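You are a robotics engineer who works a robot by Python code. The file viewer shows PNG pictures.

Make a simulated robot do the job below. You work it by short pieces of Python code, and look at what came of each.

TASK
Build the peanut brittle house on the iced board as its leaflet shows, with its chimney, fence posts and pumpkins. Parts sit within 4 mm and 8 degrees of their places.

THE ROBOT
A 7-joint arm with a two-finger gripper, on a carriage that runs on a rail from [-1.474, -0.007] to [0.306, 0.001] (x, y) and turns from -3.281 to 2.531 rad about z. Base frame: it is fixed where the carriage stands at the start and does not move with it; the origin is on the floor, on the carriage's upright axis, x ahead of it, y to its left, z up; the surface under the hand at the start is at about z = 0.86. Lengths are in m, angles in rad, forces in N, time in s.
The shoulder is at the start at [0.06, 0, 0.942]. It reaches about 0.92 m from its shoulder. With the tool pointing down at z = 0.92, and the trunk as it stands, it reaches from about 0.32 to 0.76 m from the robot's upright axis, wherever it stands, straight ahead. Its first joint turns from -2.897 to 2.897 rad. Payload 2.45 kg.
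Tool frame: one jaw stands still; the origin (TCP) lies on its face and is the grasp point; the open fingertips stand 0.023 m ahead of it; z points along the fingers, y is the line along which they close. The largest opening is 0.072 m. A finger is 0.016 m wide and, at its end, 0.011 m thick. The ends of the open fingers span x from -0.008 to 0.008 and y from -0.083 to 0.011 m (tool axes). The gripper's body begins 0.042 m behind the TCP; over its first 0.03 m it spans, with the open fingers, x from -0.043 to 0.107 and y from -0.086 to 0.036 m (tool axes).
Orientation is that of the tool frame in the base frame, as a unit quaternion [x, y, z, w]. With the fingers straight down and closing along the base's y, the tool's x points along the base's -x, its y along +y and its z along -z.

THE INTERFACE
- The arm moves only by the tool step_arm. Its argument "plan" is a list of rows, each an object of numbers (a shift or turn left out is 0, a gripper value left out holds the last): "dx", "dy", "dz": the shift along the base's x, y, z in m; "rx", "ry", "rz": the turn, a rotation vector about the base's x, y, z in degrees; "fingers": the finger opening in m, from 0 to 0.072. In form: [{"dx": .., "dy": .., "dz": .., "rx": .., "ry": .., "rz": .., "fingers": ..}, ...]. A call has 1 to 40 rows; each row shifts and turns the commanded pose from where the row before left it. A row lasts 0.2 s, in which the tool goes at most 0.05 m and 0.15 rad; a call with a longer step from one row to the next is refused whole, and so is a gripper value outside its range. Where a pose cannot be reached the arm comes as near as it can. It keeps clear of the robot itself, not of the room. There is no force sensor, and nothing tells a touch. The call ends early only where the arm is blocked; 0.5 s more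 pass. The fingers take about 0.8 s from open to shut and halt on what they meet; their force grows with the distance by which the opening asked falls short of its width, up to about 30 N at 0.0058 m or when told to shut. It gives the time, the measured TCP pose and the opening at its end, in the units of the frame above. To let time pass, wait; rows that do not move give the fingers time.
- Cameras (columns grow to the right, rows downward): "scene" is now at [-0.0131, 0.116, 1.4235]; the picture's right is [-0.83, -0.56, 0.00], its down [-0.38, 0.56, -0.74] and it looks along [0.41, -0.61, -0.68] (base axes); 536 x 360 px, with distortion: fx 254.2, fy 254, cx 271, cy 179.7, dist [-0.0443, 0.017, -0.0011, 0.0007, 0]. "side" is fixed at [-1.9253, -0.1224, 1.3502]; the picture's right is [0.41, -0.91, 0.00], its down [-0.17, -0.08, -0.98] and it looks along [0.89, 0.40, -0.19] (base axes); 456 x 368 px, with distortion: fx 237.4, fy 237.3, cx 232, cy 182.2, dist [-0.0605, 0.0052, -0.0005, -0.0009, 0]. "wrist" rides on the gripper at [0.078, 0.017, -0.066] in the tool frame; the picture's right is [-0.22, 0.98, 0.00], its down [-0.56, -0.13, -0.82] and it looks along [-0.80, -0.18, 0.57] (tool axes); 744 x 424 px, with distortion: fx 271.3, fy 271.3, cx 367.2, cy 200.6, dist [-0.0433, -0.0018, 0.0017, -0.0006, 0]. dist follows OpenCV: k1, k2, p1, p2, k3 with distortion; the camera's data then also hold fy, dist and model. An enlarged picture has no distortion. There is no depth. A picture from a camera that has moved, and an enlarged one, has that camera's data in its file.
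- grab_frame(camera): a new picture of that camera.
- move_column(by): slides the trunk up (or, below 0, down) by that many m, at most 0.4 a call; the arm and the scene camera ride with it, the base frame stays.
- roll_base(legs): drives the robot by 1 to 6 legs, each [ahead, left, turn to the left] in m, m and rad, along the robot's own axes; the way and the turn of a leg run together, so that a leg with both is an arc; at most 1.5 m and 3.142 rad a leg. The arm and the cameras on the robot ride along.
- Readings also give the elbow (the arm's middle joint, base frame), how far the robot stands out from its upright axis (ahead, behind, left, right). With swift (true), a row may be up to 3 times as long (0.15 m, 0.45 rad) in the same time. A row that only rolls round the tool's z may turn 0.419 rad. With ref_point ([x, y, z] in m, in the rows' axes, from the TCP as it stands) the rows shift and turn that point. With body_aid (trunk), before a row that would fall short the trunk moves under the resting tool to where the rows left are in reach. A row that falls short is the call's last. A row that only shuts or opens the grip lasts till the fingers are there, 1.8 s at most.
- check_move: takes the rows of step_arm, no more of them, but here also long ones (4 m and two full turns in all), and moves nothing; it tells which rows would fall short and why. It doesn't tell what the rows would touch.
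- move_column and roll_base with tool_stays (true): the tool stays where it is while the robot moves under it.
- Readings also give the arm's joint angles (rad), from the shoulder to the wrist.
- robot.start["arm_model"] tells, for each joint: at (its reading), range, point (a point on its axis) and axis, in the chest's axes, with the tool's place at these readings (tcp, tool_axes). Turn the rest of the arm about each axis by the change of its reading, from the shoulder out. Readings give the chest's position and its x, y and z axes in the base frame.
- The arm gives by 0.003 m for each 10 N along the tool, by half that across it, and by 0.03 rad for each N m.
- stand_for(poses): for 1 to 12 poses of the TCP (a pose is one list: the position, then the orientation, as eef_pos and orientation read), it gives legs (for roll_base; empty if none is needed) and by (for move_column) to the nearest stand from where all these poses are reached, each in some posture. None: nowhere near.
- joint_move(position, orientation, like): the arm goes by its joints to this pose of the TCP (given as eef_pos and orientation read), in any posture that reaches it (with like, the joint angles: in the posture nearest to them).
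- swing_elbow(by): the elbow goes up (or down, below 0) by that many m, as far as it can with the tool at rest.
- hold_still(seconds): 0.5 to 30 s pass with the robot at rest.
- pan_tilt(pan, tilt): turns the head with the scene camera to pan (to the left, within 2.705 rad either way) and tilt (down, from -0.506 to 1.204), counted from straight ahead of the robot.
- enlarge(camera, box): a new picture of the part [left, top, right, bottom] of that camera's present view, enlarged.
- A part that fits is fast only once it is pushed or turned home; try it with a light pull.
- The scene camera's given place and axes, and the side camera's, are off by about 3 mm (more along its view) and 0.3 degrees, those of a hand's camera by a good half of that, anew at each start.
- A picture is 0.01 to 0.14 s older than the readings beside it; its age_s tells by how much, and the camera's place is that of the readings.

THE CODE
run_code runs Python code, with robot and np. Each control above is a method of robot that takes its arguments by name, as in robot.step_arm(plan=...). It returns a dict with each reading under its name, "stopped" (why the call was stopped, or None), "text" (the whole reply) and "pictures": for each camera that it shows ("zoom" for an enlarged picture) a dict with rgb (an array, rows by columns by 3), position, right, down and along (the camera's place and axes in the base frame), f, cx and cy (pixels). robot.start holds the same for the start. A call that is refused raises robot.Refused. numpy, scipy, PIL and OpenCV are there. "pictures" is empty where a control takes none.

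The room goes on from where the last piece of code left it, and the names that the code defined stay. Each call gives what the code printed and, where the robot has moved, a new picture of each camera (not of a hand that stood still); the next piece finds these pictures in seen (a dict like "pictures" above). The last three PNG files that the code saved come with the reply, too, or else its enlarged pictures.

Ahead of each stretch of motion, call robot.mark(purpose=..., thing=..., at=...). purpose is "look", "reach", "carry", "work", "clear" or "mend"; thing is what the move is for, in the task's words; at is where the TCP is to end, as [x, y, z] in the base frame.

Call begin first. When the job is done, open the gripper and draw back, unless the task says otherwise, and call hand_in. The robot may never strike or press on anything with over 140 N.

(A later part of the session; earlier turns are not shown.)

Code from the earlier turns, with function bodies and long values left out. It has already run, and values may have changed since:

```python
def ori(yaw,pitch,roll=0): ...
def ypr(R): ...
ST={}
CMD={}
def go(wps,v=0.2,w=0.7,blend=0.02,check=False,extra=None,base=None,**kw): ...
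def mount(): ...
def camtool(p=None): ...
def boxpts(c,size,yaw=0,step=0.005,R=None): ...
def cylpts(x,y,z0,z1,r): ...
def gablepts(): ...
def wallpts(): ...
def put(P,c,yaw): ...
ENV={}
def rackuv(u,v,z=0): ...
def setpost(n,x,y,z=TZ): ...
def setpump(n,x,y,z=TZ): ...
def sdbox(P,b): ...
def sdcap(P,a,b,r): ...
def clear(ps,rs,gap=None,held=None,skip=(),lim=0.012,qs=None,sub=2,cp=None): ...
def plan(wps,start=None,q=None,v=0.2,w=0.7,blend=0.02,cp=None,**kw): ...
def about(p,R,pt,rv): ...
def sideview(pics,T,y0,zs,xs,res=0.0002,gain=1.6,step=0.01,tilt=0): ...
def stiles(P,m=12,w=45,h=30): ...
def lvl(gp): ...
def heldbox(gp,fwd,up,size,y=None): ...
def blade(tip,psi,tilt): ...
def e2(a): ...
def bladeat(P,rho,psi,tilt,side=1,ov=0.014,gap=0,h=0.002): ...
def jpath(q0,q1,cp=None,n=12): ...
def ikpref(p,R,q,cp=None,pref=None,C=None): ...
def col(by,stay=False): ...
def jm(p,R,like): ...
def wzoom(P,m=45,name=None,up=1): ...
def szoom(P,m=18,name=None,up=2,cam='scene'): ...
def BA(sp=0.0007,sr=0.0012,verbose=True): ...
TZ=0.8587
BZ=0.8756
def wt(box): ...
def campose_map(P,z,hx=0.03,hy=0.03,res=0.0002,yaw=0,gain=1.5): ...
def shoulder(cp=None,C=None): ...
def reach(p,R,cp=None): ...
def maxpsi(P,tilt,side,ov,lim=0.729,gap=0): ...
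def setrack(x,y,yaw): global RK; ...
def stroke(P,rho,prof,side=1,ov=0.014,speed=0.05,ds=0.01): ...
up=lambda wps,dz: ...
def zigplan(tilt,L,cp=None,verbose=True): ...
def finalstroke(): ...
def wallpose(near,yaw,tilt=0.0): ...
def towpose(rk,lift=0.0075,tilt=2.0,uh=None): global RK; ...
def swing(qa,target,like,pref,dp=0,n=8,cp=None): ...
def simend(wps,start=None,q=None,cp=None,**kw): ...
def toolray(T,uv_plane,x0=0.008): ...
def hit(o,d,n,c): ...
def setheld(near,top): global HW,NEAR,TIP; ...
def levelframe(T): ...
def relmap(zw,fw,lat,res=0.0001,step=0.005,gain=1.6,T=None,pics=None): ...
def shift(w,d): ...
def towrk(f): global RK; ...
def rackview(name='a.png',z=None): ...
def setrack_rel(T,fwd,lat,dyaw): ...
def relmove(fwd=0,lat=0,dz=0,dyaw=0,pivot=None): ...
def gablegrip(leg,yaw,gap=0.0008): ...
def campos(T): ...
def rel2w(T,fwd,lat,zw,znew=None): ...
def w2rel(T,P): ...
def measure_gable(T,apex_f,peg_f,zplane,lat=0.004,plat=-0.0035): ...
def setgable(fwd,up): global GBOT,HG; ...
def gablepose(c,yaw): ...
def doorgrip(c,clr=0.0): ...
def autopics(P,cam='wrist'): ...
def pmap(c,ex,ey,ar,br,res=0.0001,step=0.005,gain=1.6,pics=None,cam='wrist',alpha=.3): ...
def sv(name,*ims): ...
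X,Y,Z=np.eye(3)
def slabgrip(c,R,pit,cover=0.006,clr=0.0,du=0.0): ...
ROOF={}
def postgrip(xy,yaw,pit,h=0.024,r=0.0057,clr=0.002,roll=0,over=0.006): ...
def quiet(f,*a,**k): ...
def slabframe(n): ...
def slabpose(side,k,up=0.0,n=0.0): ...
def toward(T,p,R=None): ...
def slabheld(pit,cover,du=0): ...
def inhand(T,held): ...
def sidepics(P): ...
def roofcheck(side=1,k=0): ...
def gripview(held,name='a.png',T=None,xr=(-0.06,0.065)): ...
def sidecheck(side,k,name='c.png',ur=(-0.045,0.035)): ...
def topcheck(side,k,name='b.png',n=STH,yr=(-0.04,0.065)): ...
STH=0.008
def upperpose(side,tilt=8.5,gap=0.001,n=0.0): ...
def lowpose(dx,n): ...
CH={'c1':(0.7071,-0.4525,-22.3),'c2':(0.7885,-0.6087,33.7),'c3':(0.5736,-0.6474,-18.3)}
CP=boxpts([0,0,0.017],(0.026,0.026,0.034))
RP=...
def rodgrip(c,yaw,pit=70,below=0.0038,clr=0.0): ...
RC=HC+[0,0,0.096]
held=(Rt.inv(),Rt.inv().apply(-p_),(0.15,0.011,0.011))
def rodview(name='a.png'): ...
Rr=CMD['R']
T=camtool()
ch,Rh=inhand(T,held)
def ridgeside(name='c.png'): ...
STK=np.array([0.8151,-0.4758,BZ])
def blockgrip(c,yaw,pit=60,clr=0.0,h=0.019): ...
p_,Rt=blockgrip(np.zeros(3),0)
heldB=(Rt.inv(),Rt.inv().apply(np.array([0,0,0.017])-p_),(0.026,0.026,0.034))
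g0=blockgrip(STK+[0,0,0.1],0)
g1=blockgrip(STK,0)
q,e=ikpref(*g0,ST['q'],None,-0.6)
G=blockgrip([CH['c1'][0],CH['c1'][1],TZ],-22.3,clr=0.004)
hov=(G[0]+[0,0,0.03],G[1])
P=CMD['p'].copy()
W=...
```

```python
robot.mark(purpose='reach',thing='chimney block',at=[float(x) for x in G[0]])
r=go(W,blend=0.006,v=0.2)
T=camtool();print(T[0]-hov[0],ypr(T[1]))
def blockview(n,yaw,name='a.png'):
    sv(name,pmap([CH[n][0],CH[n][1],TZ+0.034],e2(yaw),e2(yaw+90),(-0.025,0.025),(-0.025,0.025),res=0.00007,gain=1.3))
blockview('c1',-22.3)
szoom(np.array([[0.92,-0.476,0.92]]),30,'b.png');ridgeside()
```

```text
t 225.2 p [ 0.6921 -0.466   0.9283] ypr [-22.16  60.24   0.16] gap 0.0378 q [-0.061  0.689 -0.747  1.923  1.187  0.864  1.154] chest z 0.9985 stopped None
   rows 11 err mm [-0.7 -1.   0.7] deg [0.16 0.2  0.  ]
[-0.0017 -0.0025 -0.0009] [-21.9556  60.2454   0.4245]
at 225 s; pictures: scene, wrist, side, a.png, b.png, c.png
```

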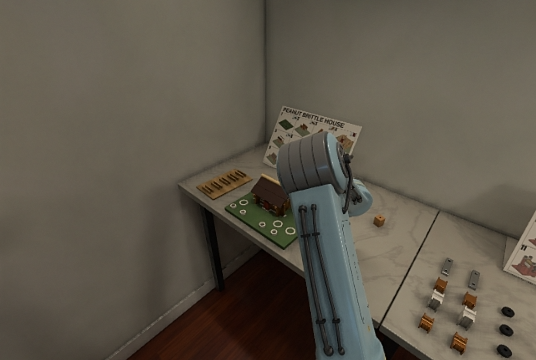

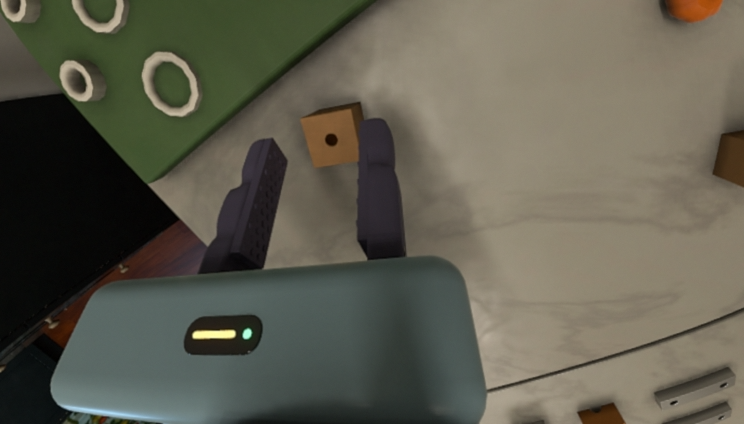

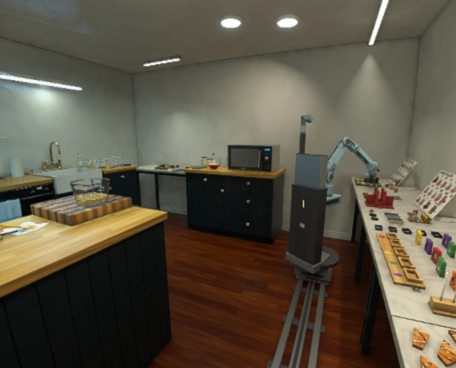

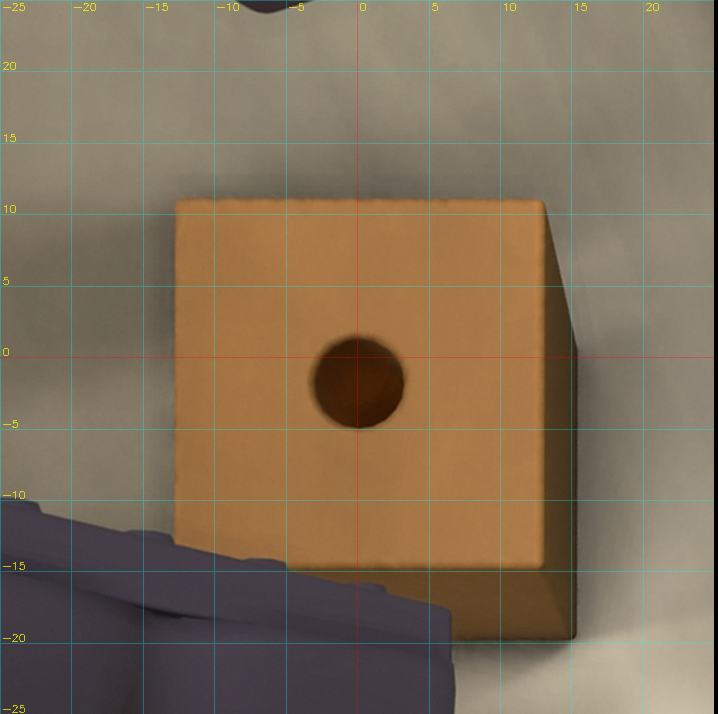

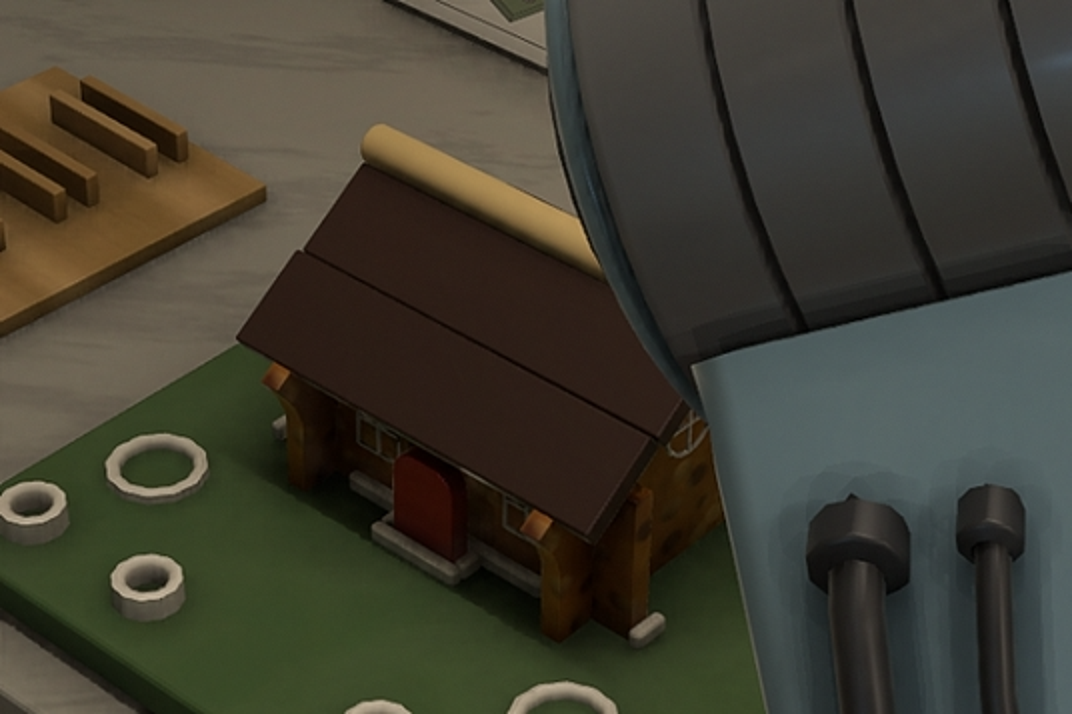

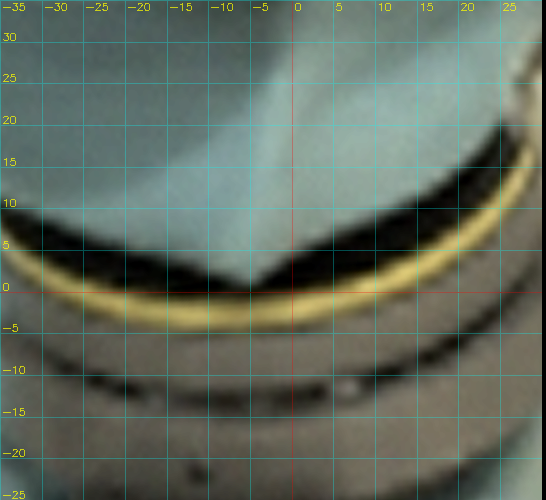

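```python
def pickblock(n,yaw,du,dv,T):
    c=np.array([CH[n][0],CH[n][1],TZ])+e2(yaw)*du+e2(yaw+90)*dv
    G=blockgrip(c,yaw,clr=0.001);P,Rr=toward(T,G[0])
    go([(P+[0,0,0.018]-e2(yaw+90)*0.0015,Rr,None,0.07),(P,Rr,None,0.06)],blend=0.005,extra=[{'fingers':0.022}])
    return heldblock()
def heldblock(name='a.png'):
    T=camtool();ch,Rh=inhand(T,heldB)
    sv(name,pmap(ch+Rh.apply([0,0,0.017]),Rh.apply(X),Rh.apply(Y),(-0.02,0.025),(-0.025,0.02),res=0.00007,gain=1.3));return T
Tg=pickblock('c1',-22.3,0.00015,-0.0018,T);ENV.pop('c1')
off=CMD['p']-(Tg[0]+ST['p'])/2;print(off,ypr(Tg[1]))
H=blockgrip(STK+[0,0,0.104],0);H=(H[0]+off,H[1]);P=CMD['p'].copy()
W=[(P+[0,0,0.04],CMD['R'],None,0.12),(H[0]+[-0.05,0,0.008],H[1],None),(H[0]+[-0.01,0,0.006],H[1],None,0.1),H+(None,0.05)]
e,qe=plan(W,gap=0.026,held=heldB,lim=0.025,blend=0.01,v=0.18)
```

```text
t 227.2 p [ 0.6957 -0.4639  0.8988] ypr [-21.94  60.26   0.37] gap 0.0251 q [-0.044  0.735 -0.709  1.948  1.293  0.836  1.068] chest z 0.9985 stopped None
   rows 5 err mm [ 0.6 -2.4  0.3] deg [0.27 0.17 0.03]
[0.0001 0.0017 0.0007] [-21.956  60.402   0.409]
10 rows
   clearances mm: {'held/table': (np.float64(0.9), 0), 'held/stick': (np.float64(8.3), 10), 'ffix/table': (np.float64(15.9), 0), 'fmov/table': (np.float64(15.9), 0), 'held/ridgeP': (np.float64(16.8), 10), 'held/roof-11': (np.float64(20.8), 10), 'held/roof11': (np.float64(20.8), 10), 'motor/pD': (np.float64(20.8), 0), 'ffix/pD': (np.float64(22.5), 0), 'fmov/board': (np.float64(24.9), 0)} | ik err 0.0 min q4 1.4 q6 0.83 q end [-0.03  0.75 -0.68  1.4   0.72  1.25  1.28]
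at 227 s; pictures: scene, wrist, side, a.png
```

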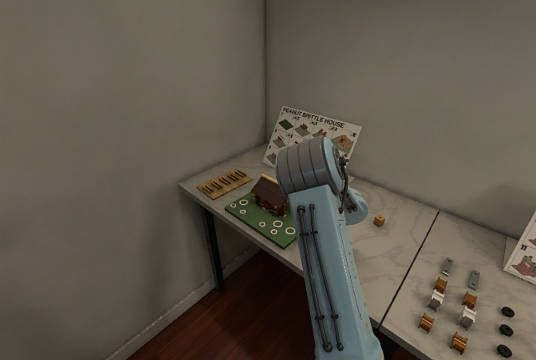

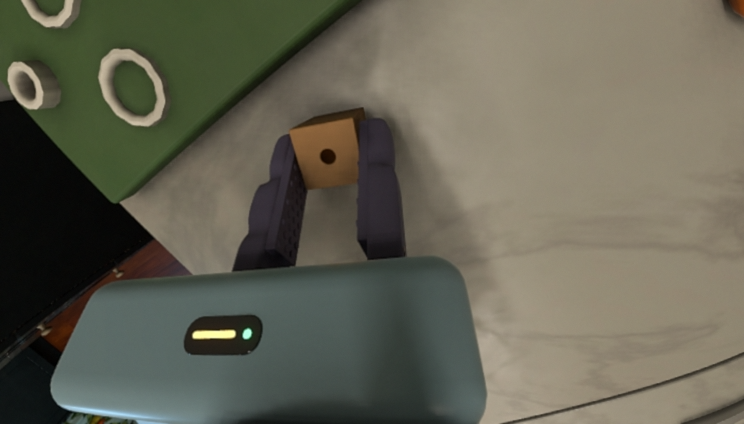

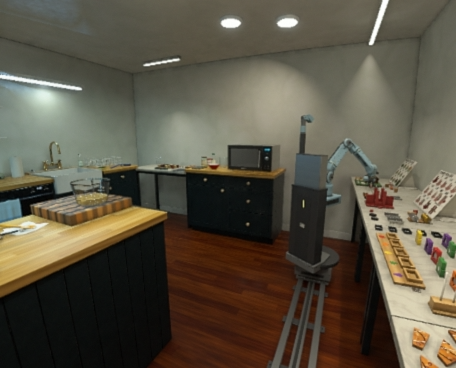

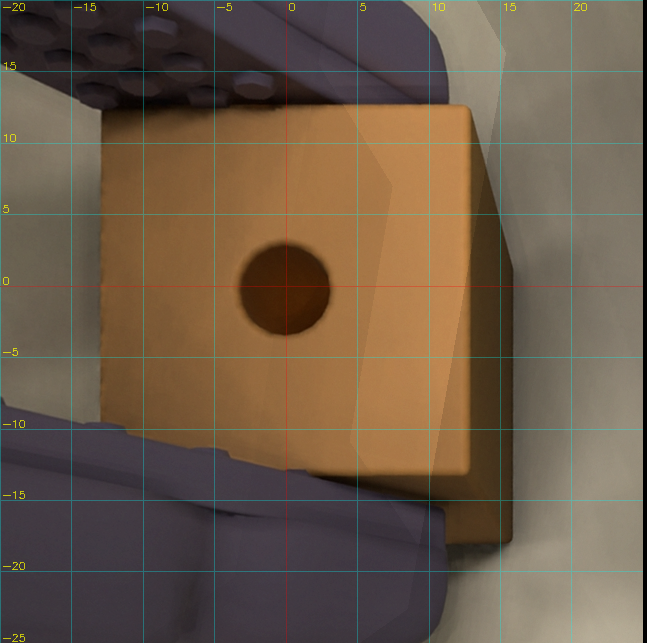

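```python
robot.mark(purpose='carry',thing='chimney block',at=[float(x) for x in blockgrip(STK,0)[0]])
r=go(W,blend=0.01,v=0.18)
def stickcheck(zref=BZ):
    T=camtool();ch,Rh=inhand(T,heldB);cb=ch-Rh.apply([0,0,0.017]);print('block foot - stick foot',(cb-STK).round(4),'tilt',Rh.as_rotvec(degrees=True).round(2))
    wp=autopics(np.array([[0.78,-0.33,0.885],[0.88,-0.33,0.885],[0.86,-0.51,0.87],[0.79,-0.51,0.87],[0.79,-0.45,1.02]]))
    sv('a.png',pmap(ch+Rh.apply([0,0,0.017]),Rh.apply(X),Rh.apply(Y),(-0.015,0.02),(-0.02,0.015),res=0.00008,gain=1.3,pics=wp),
       pmap([STK[0],STK[1],zref],X,Y,(-0.015,0.02),(-0.02,0.015),res=0.00008,gain=2.2,pics=wp))
    sv('b.png',*[pmap([x,-0.3457,0.885],X,Y,(-0.016,0.016),(-0.016,0.016),pics=wp,gain=1.3,res=0.0001) for x in (0.815,0.87)])
    sp=sidepics(np.array([[0.815,-0.476,cb[2]]]))
    sv('c.png',pmap([0.8151,-0.4758,cb[2]],-Y,Z,(-0.03,0.03),(-0.025,0.025),gain=1.6,pics=sp,res=0.0001))
    return T,cb
T,cb=stickcheck()
```

```text
t 229.5 p [ 0.8078 -0.4891  1.0189] ypr [ 0.  60.2  0. ] gap 0.0251 q [-0.019  0.756 -0.679  1.388  0.709  1.257  1.286] chest z 0.9985 stopped None
   rows 10 err mm [ 1.1 -2.  -0.3] deg [0.  0.2 0. ]
block foot - stick foot [ 0.0002 -0.0001  0.1038] tilt [ 0.21  0.26 -0.01]
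at 230 s; pictures: scene, wrist, side, a.png, b.png, c.png
```

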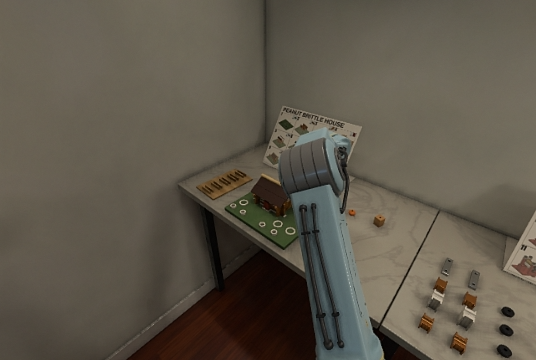

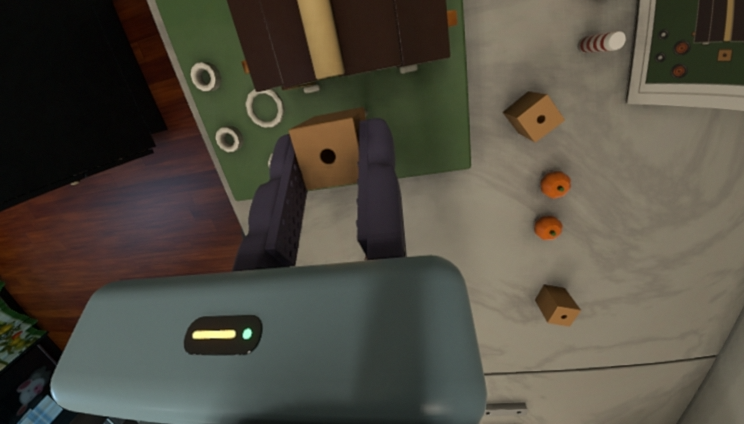

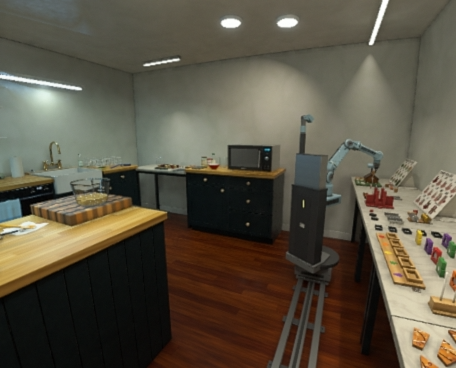

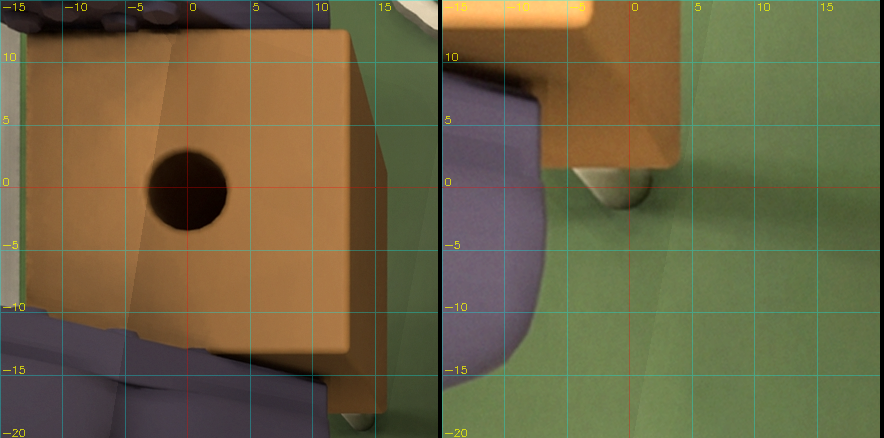

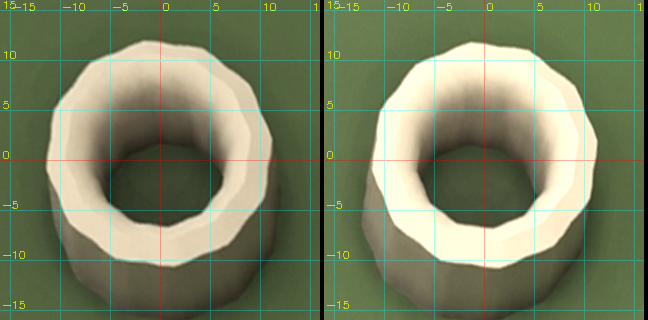

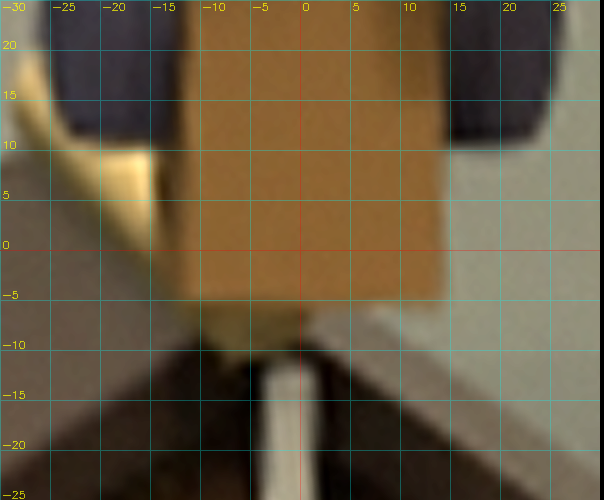

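```python
P=CMD['p'].copy();Rr=CMD['R']
r=go([(P+[-0.0008,0.001,-0.003],Rr,None,0.02),(P+[-0.0008,0.001,-0.012],Rr,None,0.02)],blend=0.002)
T,cb=stickcheck()
```

```text
t 230.6 p [ 0.8065 -0.4864  1.0073] ypr [ 0.   60.09  0.  ] gap 0.0251 q [-0.017  0.763 -0.67   1.41   0.733  1.23   1.271] chest z 0.9985 stopped None
   rows 4 err mm [ 0.6 -0.3  0.1] deg [0.   0.09 0.  ]
block foot - stick foot [-0.0005  0.0009  0.0924] tilt [0.09 0.2  0.01]
at 231 s; pictures: scene, wrist, side, a.png, b.png, c.png
```

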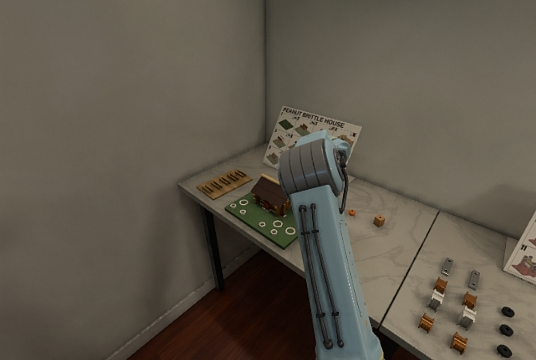

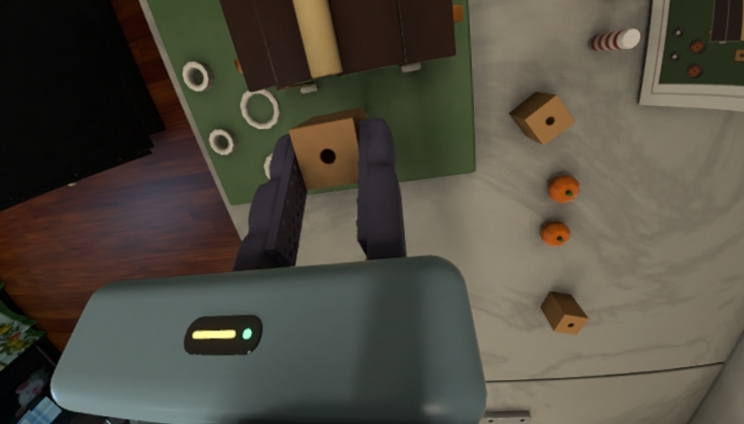

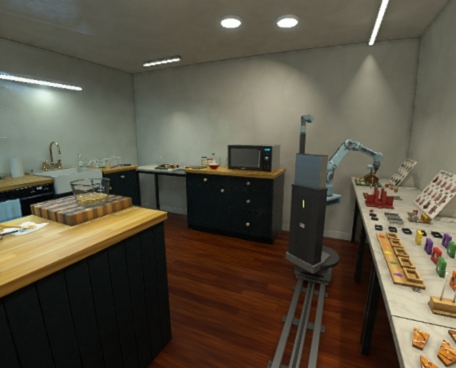

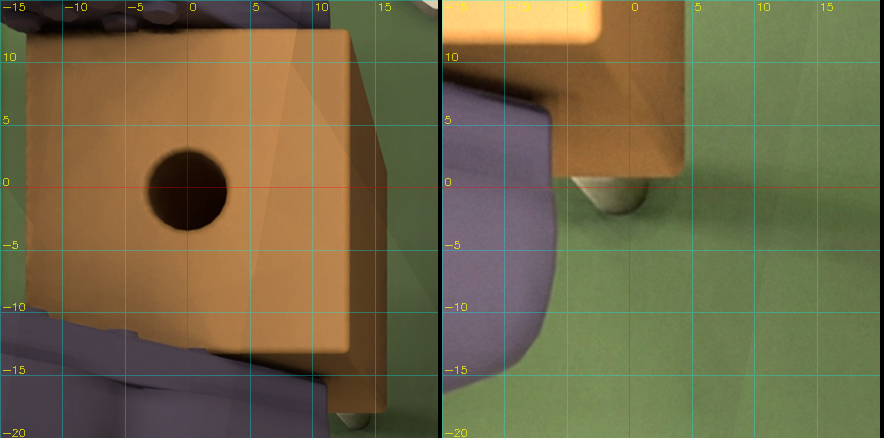

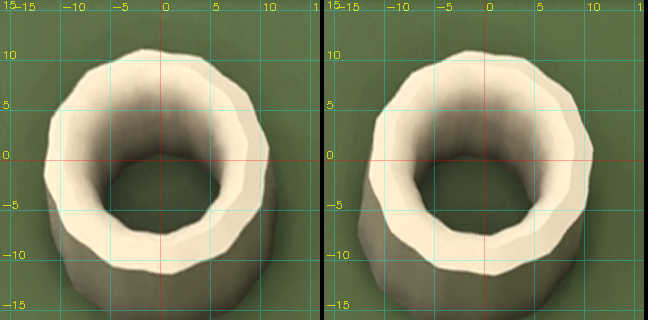

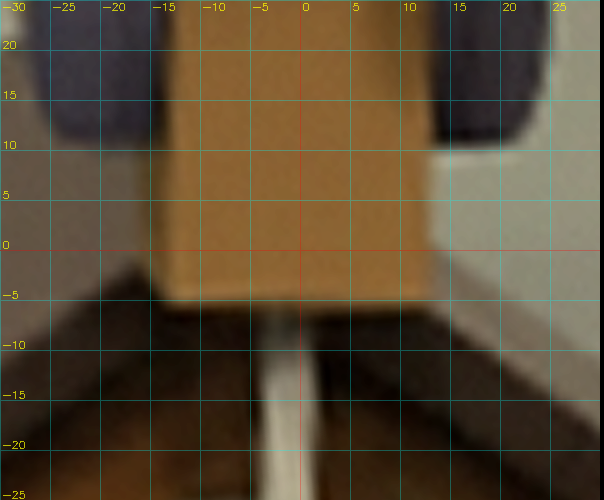

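```python
P=CMD['p'].copy()+[-0.0002,-0.0005,0]
r=go([(P+[0,0,-0.006],Rr,None,0.04),(P+[0,0,-0.084],Rr,None,0.07),(P+[0,0,-0.0922],Rr,None,0.03)],blend=0.006)
T,cb=stickcheck()
```

```text
t 232.6 p [ 0.806  -0.4879  0.9158] ypr [ 0.16 60.09  0.28] gap 0.0251 q [ 0.003  0.873 -0.616  1.503  0.93   1.087  1.133] chest z 0.9978 stopped None
   rows 9 err mm [ 0.3 -1.3  0.8] deg [ 0.14  0.09 -0.08]
block foot - stick foot [-0.0007  0.002   0.0006] tilt [ 0.14  0.18 -0.05]
at 233 s; pictures: scene, wrist, side, a.png, b.png, c.png
```

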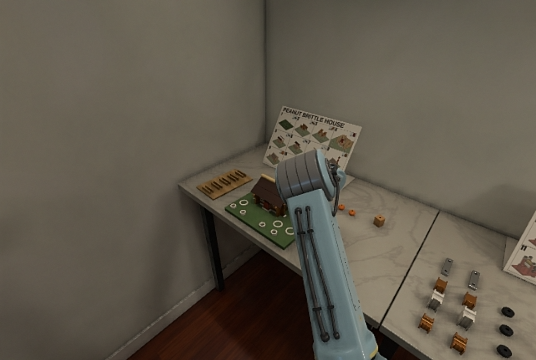

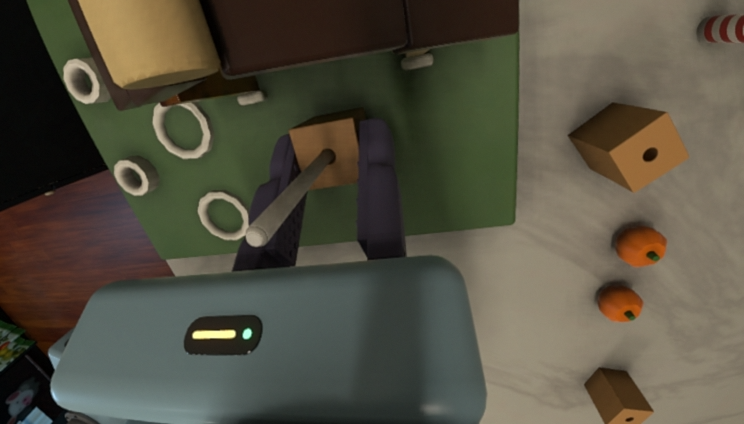

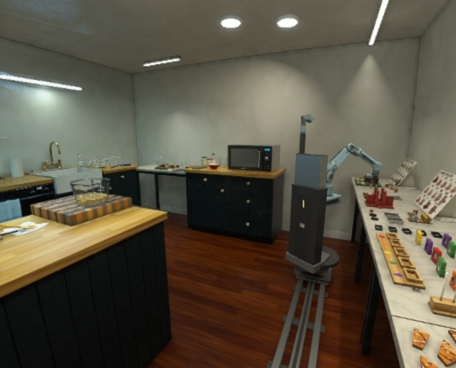

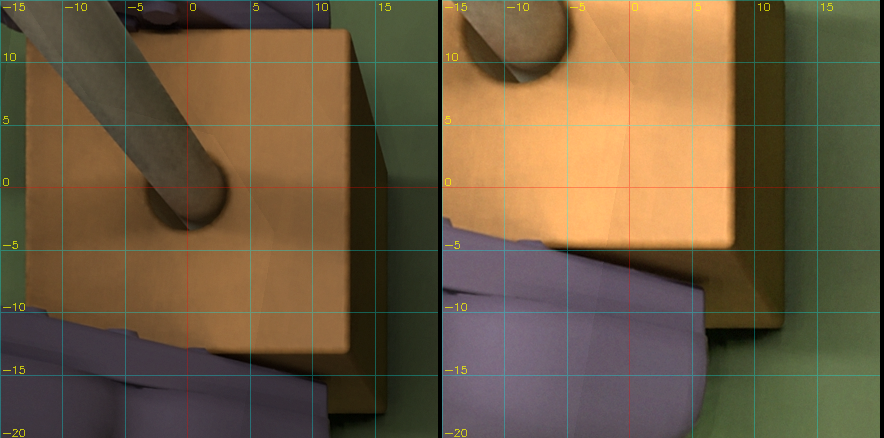

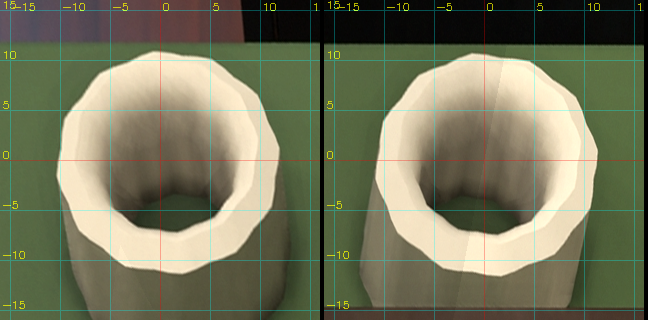

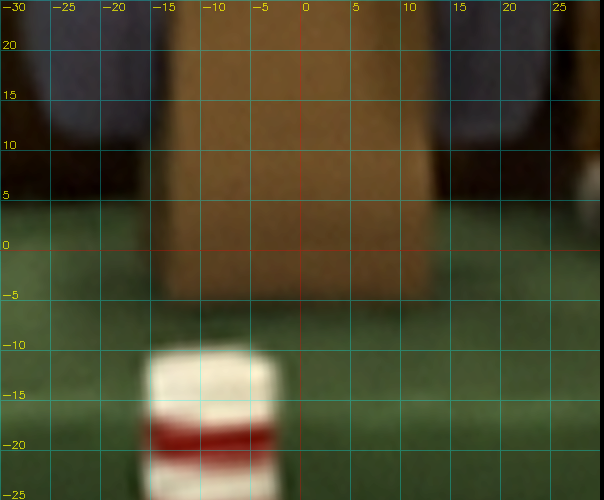

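```python
r=go([(CMD['p']+[0,0,-0.001],Rr,None,0.02)],blend=0.001,extra=[{'fingers':0.036}])
ENV['ch1']=put(CP,STK,0)
wp=autopics(np.array([[0.80,-0.40,0.93],[0.87,-0.40,0.93],[0.87,-0.55,0.93],[0.80,-0.55,0.93],[0.85,-0.46,0.985],[0.83,-0.46,0.985]]))
cb_,Rb=slabpose(-1,0);cu,_=slabpose(-1,1)
sv('a.png',pmap((cb_+cu)/2+Rb.apply([-0.075,0,STH/2]),Rb.apply(X),Rb.apply(Y),(-0.015,0.015),(-0.04,0.04),pics=wp,gain=1.8),
  pmap([0.845,-0.4759,0.9735],X,Y,(-0.015,0.015),(-0.02,0.02),pics=wp,gain=1.3),
  pmap([0.8151,-0.4758,BZ+0.034],X,Y,(-0.018,0.018),(-0.02,0.02),pics=wp,gain=1.3))
print(wp[0]['position'])
```

```text
t 233.6 p [ 0.806  -0.4874  0.9152] ypr [ 0.16 60.09  0.28] gap 0.0361 q [ 0.005  0.874 -0.614  1.503  0.934  1.084  1.131] chest z 0.9977 stopped None
   rows 2 err mm [ 0.3 -0.8  1.2] deg [ 0.14  0.09 -0.08]
[ 0.8383 -0.507   1.0108]
at 234 s; pictures: scene, wrist, side, a.png
```

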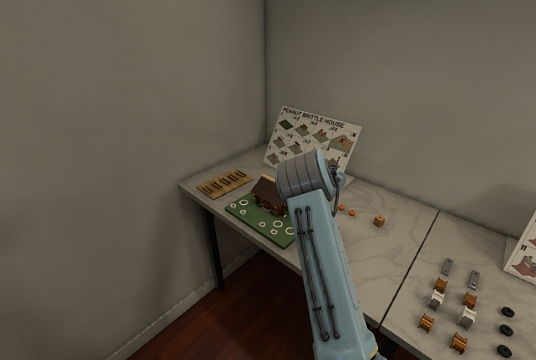

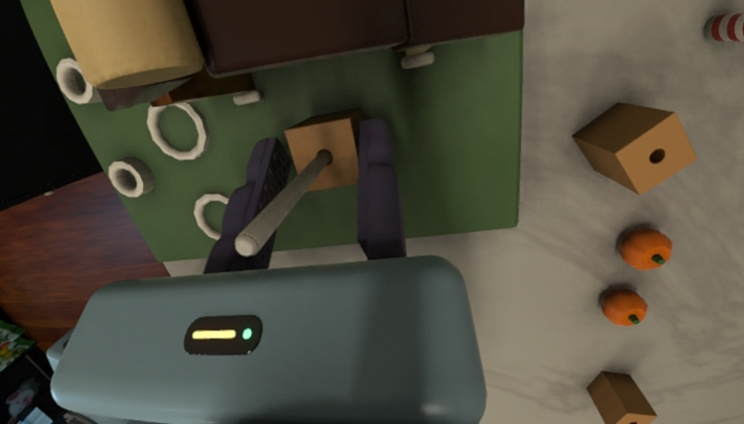

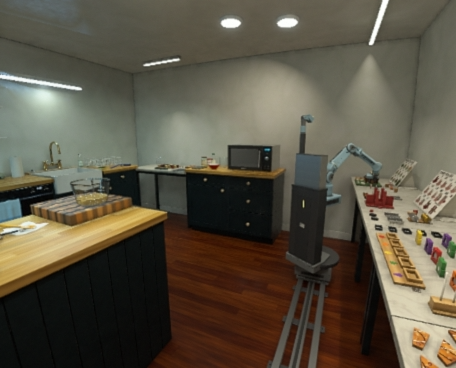

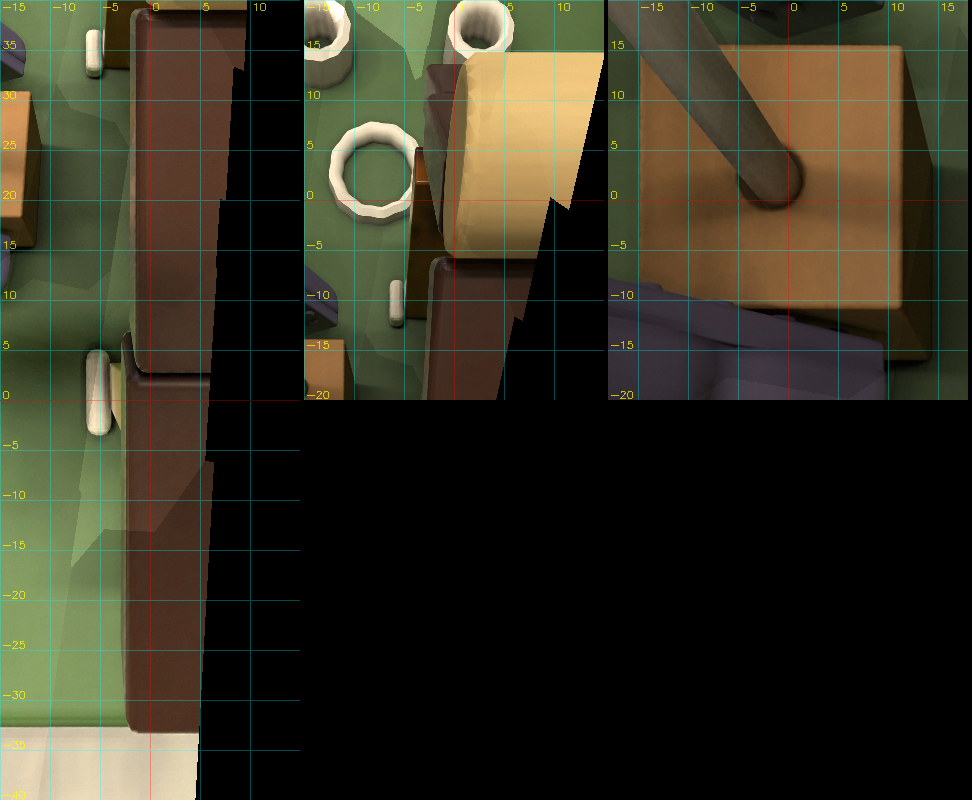

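```python
yaw=-56.3
G=blockgrip([CH['c2'][0],CH['c2'][1],TZ],yaw,clr=0.004);hov=(G[0]+[0,0,0.03]-e2(yaw)*0.004,G[1])
P=CMD['p'].copy()
W=[(P+[-0.003,-0.003,0.002],CMD['R'],None,0.03),(P+[-0.045,-0.004,0.02],CMD['R'],0.038,0.1),(np.array([0.735,-0.56,0.955]),ori(-25,60),None),(hov[0]+[-0.008,0,0.012],hov[1],None),hov+(None,0.08)]
e,qe=plan(W,blend=0.008,gap=0.038,lim=0.025,v=0.2)
plan([G+(None,0.05)],start=e,q=qe,gap=0.038,blend=0.005,lim=0.025)
```

```text
13 rows
   clearances mm: {'ffix/ch1': (np.float64(-2.2), 0), 'cam/stick': (np.float64(5.3), 0), 'ffix/stick': (np.float64(8.3), 0), 'body/stick': (np.float64(8.8), 0), 'fmov/ch1': (np.float64(10.8), 2), 'ffix/c2': (np.float64(11.7), 13), 'fmov/c2': (np.float64(13.6), 13), 'cam/ridgeP': (np.float64(13.8), 0), 'ffix/board': (np.float64(14.8), 0), 'fmov/board': (np.float64(14.8), 0), 'fmov/wallF': (np.float64(20.9), 0), 'fmov/icing': (np.float64(21.6), 0), 'fmov/stick': (np.float64(21.9), 2), 'cam/roof-11': (np.float64(22.8), 0), 'ffix/icing': (np.float64(23.6), 0), 'ffix/wallB': (np.float64(24.3), 0)} | ik err 0.0 min q4 1.32 q6 0.94 q end [-0.08  1.08 -1.03  1.32  1.04  0.94  2.16]
4 rows
   clearances mm: {'ffix/c2': (np.float64(4.0), 2), 'fmov/c2': (np.float64(8.0), 4), 'ffix/table': (np.float64(15.0), 4), 'fmov/table': (np.float64(15.0), 4), 'body/roof-10': (np.float64(17.3), 4), 'fmov/board': (np.float64(22.2), 4)} | ik err 0.0 min q4 1.32 q6 0.9 q end [-0.07  1.13 -1.    1.32  1.1   0.9   2.14]
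at 234 s; pictures: none, as the robot has not moved
```

```python
W=[w if i<2 else (w[0]+off,)+w[1:] for i,w in enumerate(W)]
robot.mark(purpose='reach',thing='chimney block',at=[float(x) for x in G[0]])
r=go(W,blend=0.008,v=0.2)
T=camtool();print(T[0]-hov[0],ypr(T[1]))
blockview('c2',yaw)
szoom(np.array([[0.86,-0.476,0.92]]),24,'b.png')
```

```text
t 236.6 p [ 0.769  -0.6071  0.9296] ypr [-56.45  59.77   0.18] gap 0.0382 q [-0.084  1.08  -1.016  1.318  1.031  0.934  2.175] chest z 0.9978 stopped None
   rows 13 err mm [ 1.4 -1.1  1.3] deg [-0.14 -0.2  -0.31]
[0.0016 0.0003 0.0002] [-56.584   59.8922   0.2014]
at 237 s; pictures: scene, wrist, side, a.png, b.png
```

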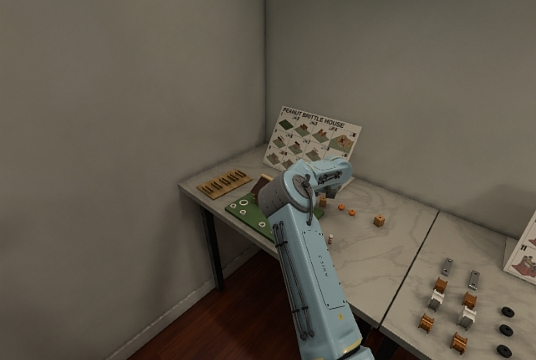

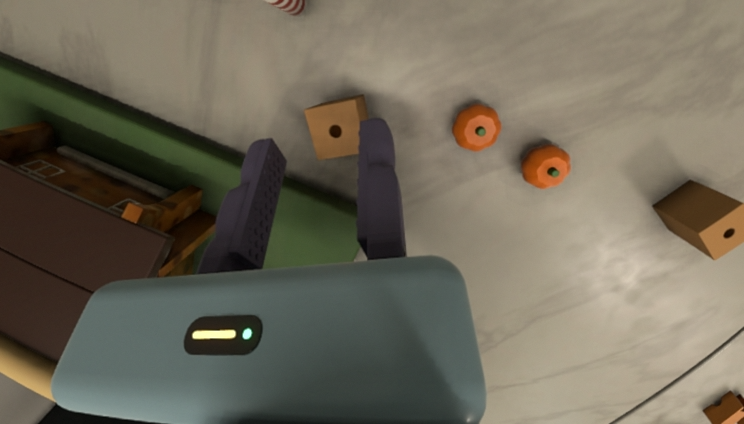

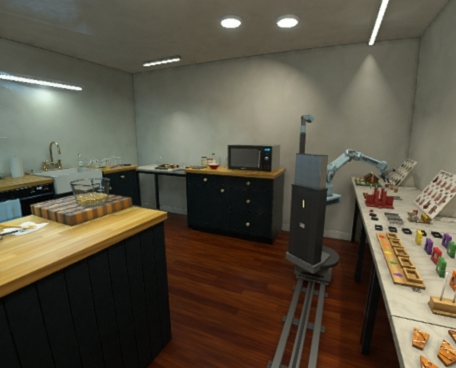

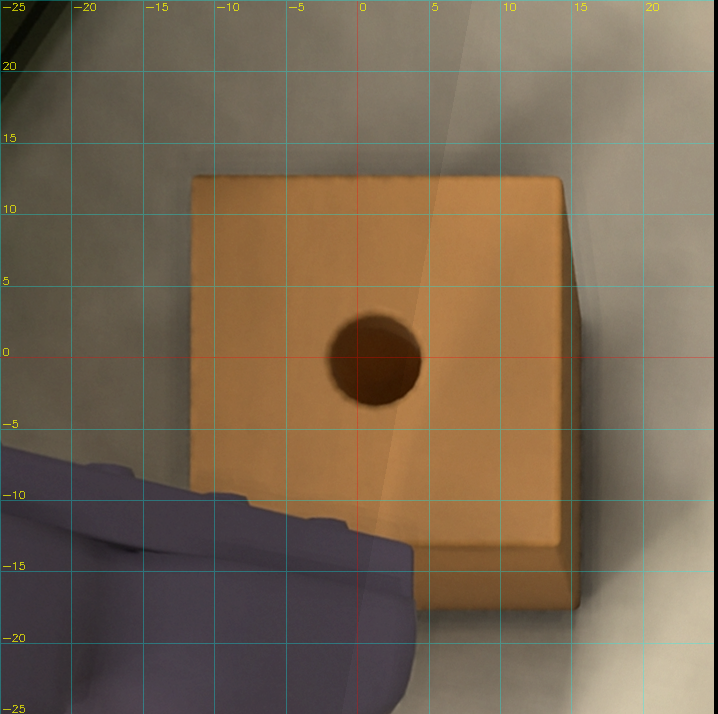

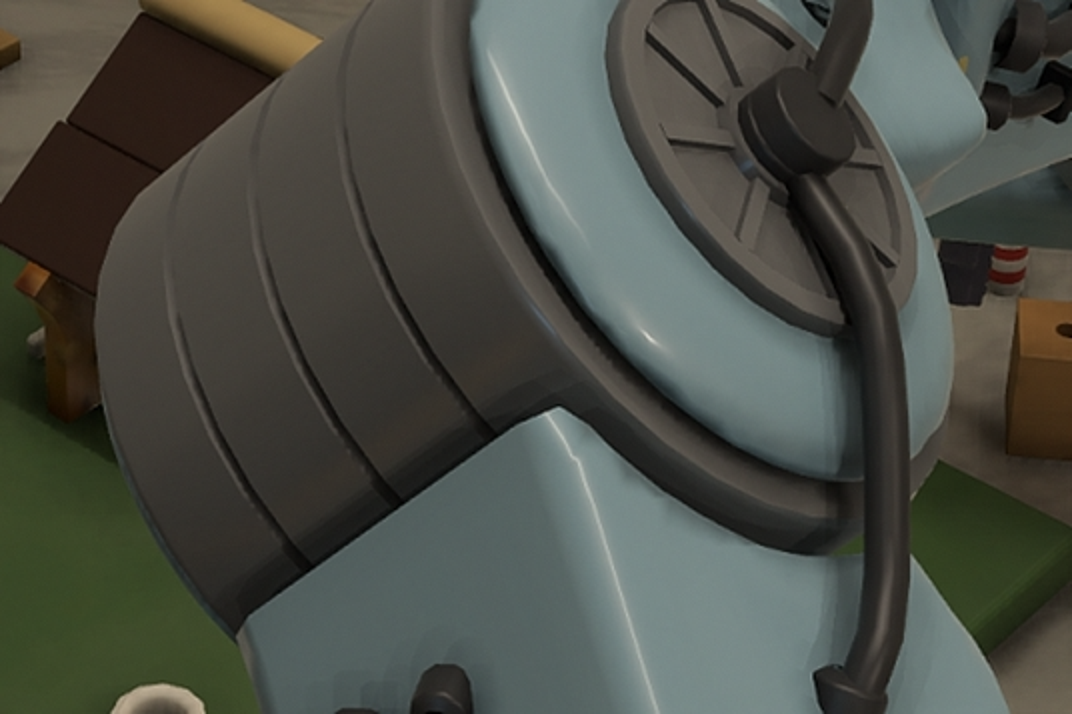

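```python
Tg=pickblock('c2',yaw,0.0013,-0.00025,T);ENV.pop('c2')
print(ypr(Tg[1]))
H=blockgrip(STK+[-0.0008,0.0006,0.102],0);H=(H[0]+off,H[1]);P=CMD['p'].copy()
W=[(P+[-0.008,0,0.04],CMD['R'],None,0.12),(np.array([0.745,-0.55,1.005]),ori(-25,60),None),(H[0]+[-0.04,0,0.01],H[1],None),(H[0]+[-0.008,0,0.007],H[1],None,0.1),H+(None,0.05)]
e,qe=plan(W,gap=0.026,held=heldB,lim=0.025,blend=0.01,v=0.18)
```

```text
t 238.4 p [ 0.7727 -0.61    0.8983] ypr [-56.65  60.24  -0.07] gap 0.0254 q [-0.066  1.126 -0.986  1.304  1.072  0.901  2.168] chest z 0.9977 stopped None
   rows 5 err mm [ 1.5 -0.8  0.2] deg [ 0.18  0.16 -0.29]
[-56.5528  60.3616  -0.0292]
14 rows
   clearances mm: {'held/table': (np.float64(0.5), 0), 'held/stick': (np.float64(6.3), 14), 'ffix/table': (np.float64(15.5), 0), 'fmov/table': (np.float64(15.5), 0), 'body/roof-10': (np.float64(15.7), 0), 'held/ridgeP': (np.float64(17.6), 14), 'held/roof-11': (np.float64(20.3), 14), 'held/roof11': (np.float64(20.3), 14), 'ffix/stick': (np.float64(23.2), 14), 'body/wallB': (np.float64(24.9), 0)} | ik err 0.0 min q4 1.32 q6 0.89 q end [-0.02  0.75 -0.68  1.41  0.72  1.24  1.28]
at 238 s; pictures: scene, wrist, side, a.png
```

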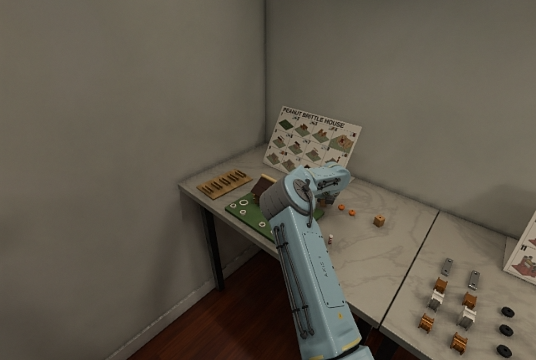

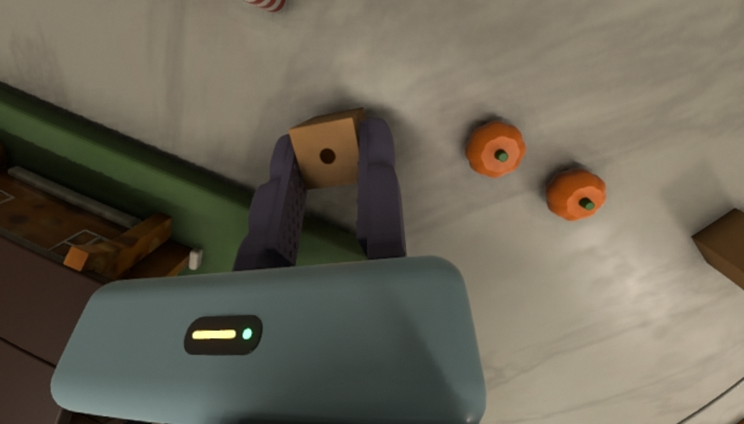

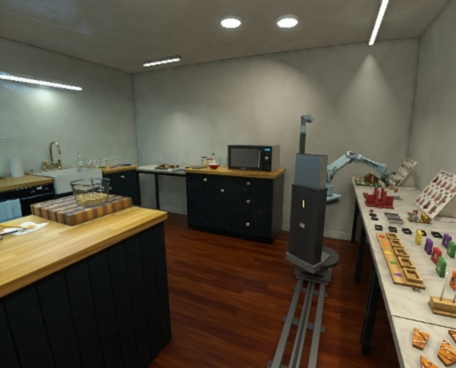

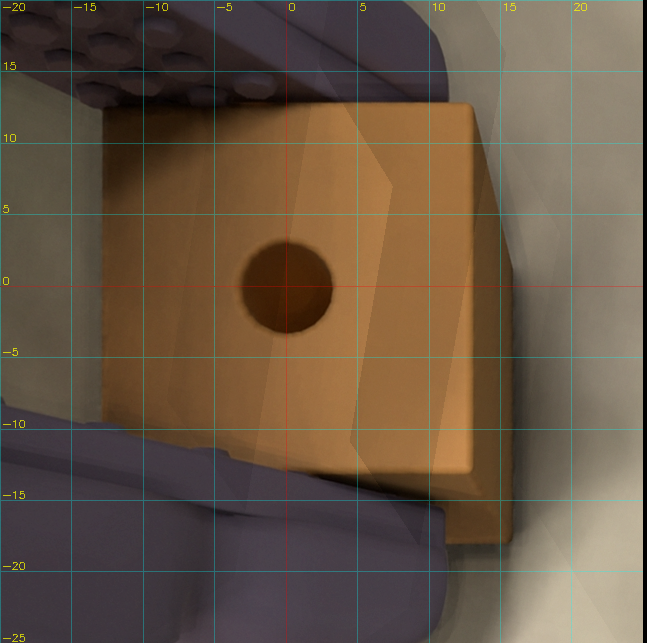

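```python
robot.mark(purpose='carry',thing='chimney block',at=[float(x) for x in blockgrip(STK+[0,0,0.034],0)[0]])
r=go(W,blend=0.01,v=0.18)
T,cb=stickcheck(BZ+0.034)
```

```text
t 241.5 p [ 0.8074 -0.4859  1.0149] ypr [-0.28 59.98 -0.16] gap 0.0254 q [-0.023  0.752 -0.675  1.41   0.728  1.236  1.276] chest z 0.9979 stopped None
   rows 14 err mm [ 1.5  0.6 -2.3] deg [-0.08 -0.02 -0.14]
block foot - stick foot [-0.0002  0.0031  0.0994] tilt [-0.07  0.06 -0.07]
at 242 s; pictures: scene, wrist, side, a.png, b.png, c.png
```

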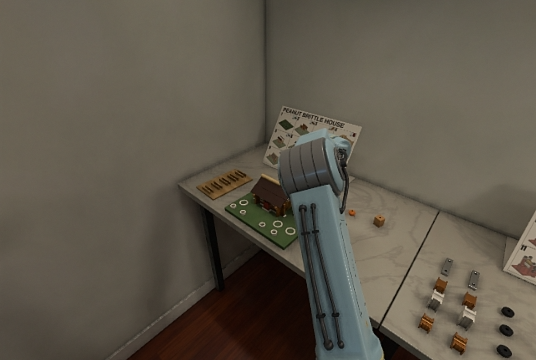

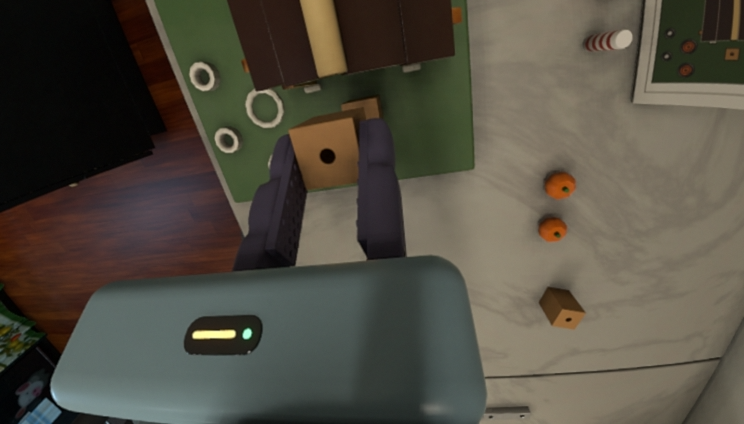

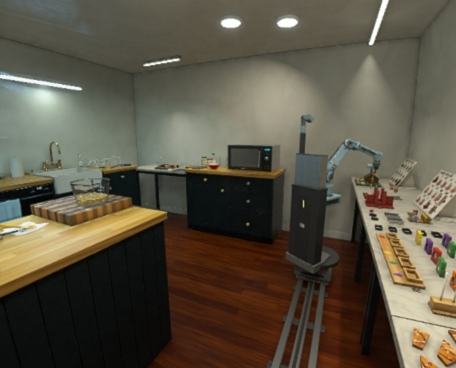

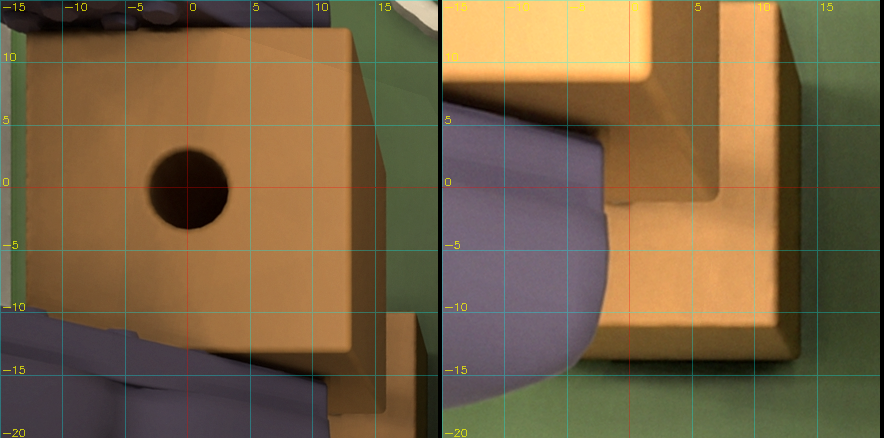

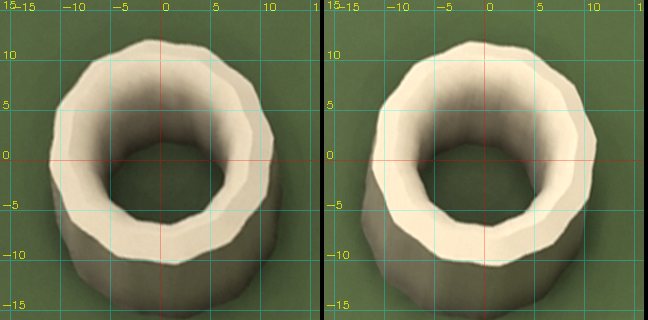

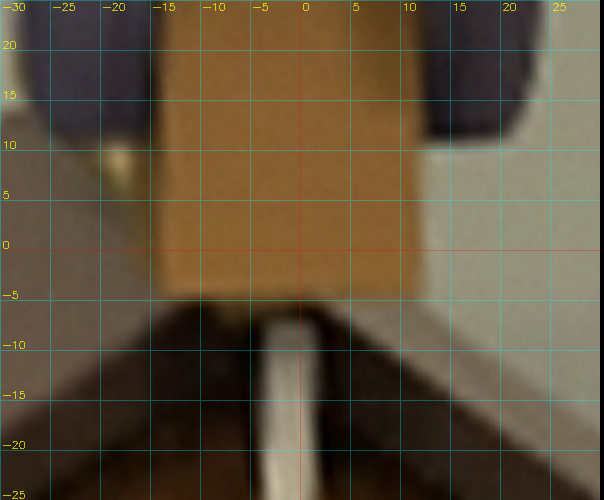

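```python
P=CMD['p'].copy();Rr=CMD['R']
r=go([(P+[-0.0006,-0.0014,-0.0005],Rr,None,0.012),(P+[-0.0006,-0.0014,-0.008],Rr,None,0.02)],blend=0.002)
T,cb=stickcheck(BZ+0.034)
```

```text
t 242.4 p [ 0.8064 -0.4873  1.0087] ypr [-0.28 59.98 -0.16] gap 0.0254 q [-0.016  0.759 -0.67   1.414  0.738  1.227  1.265] chest z 0.9979 stopped None
   rows 3 err mm [ 1.1  0.6 -0.5] deg [-0.08 -0.02 -0.14]
block foot - stick foot [-0.0025  0.0008  0.0942] tilt [-0.06 -0.07 -0.15]
at 242 s; pictures: scene, wrist, side, a.png, b.png, c.png
```

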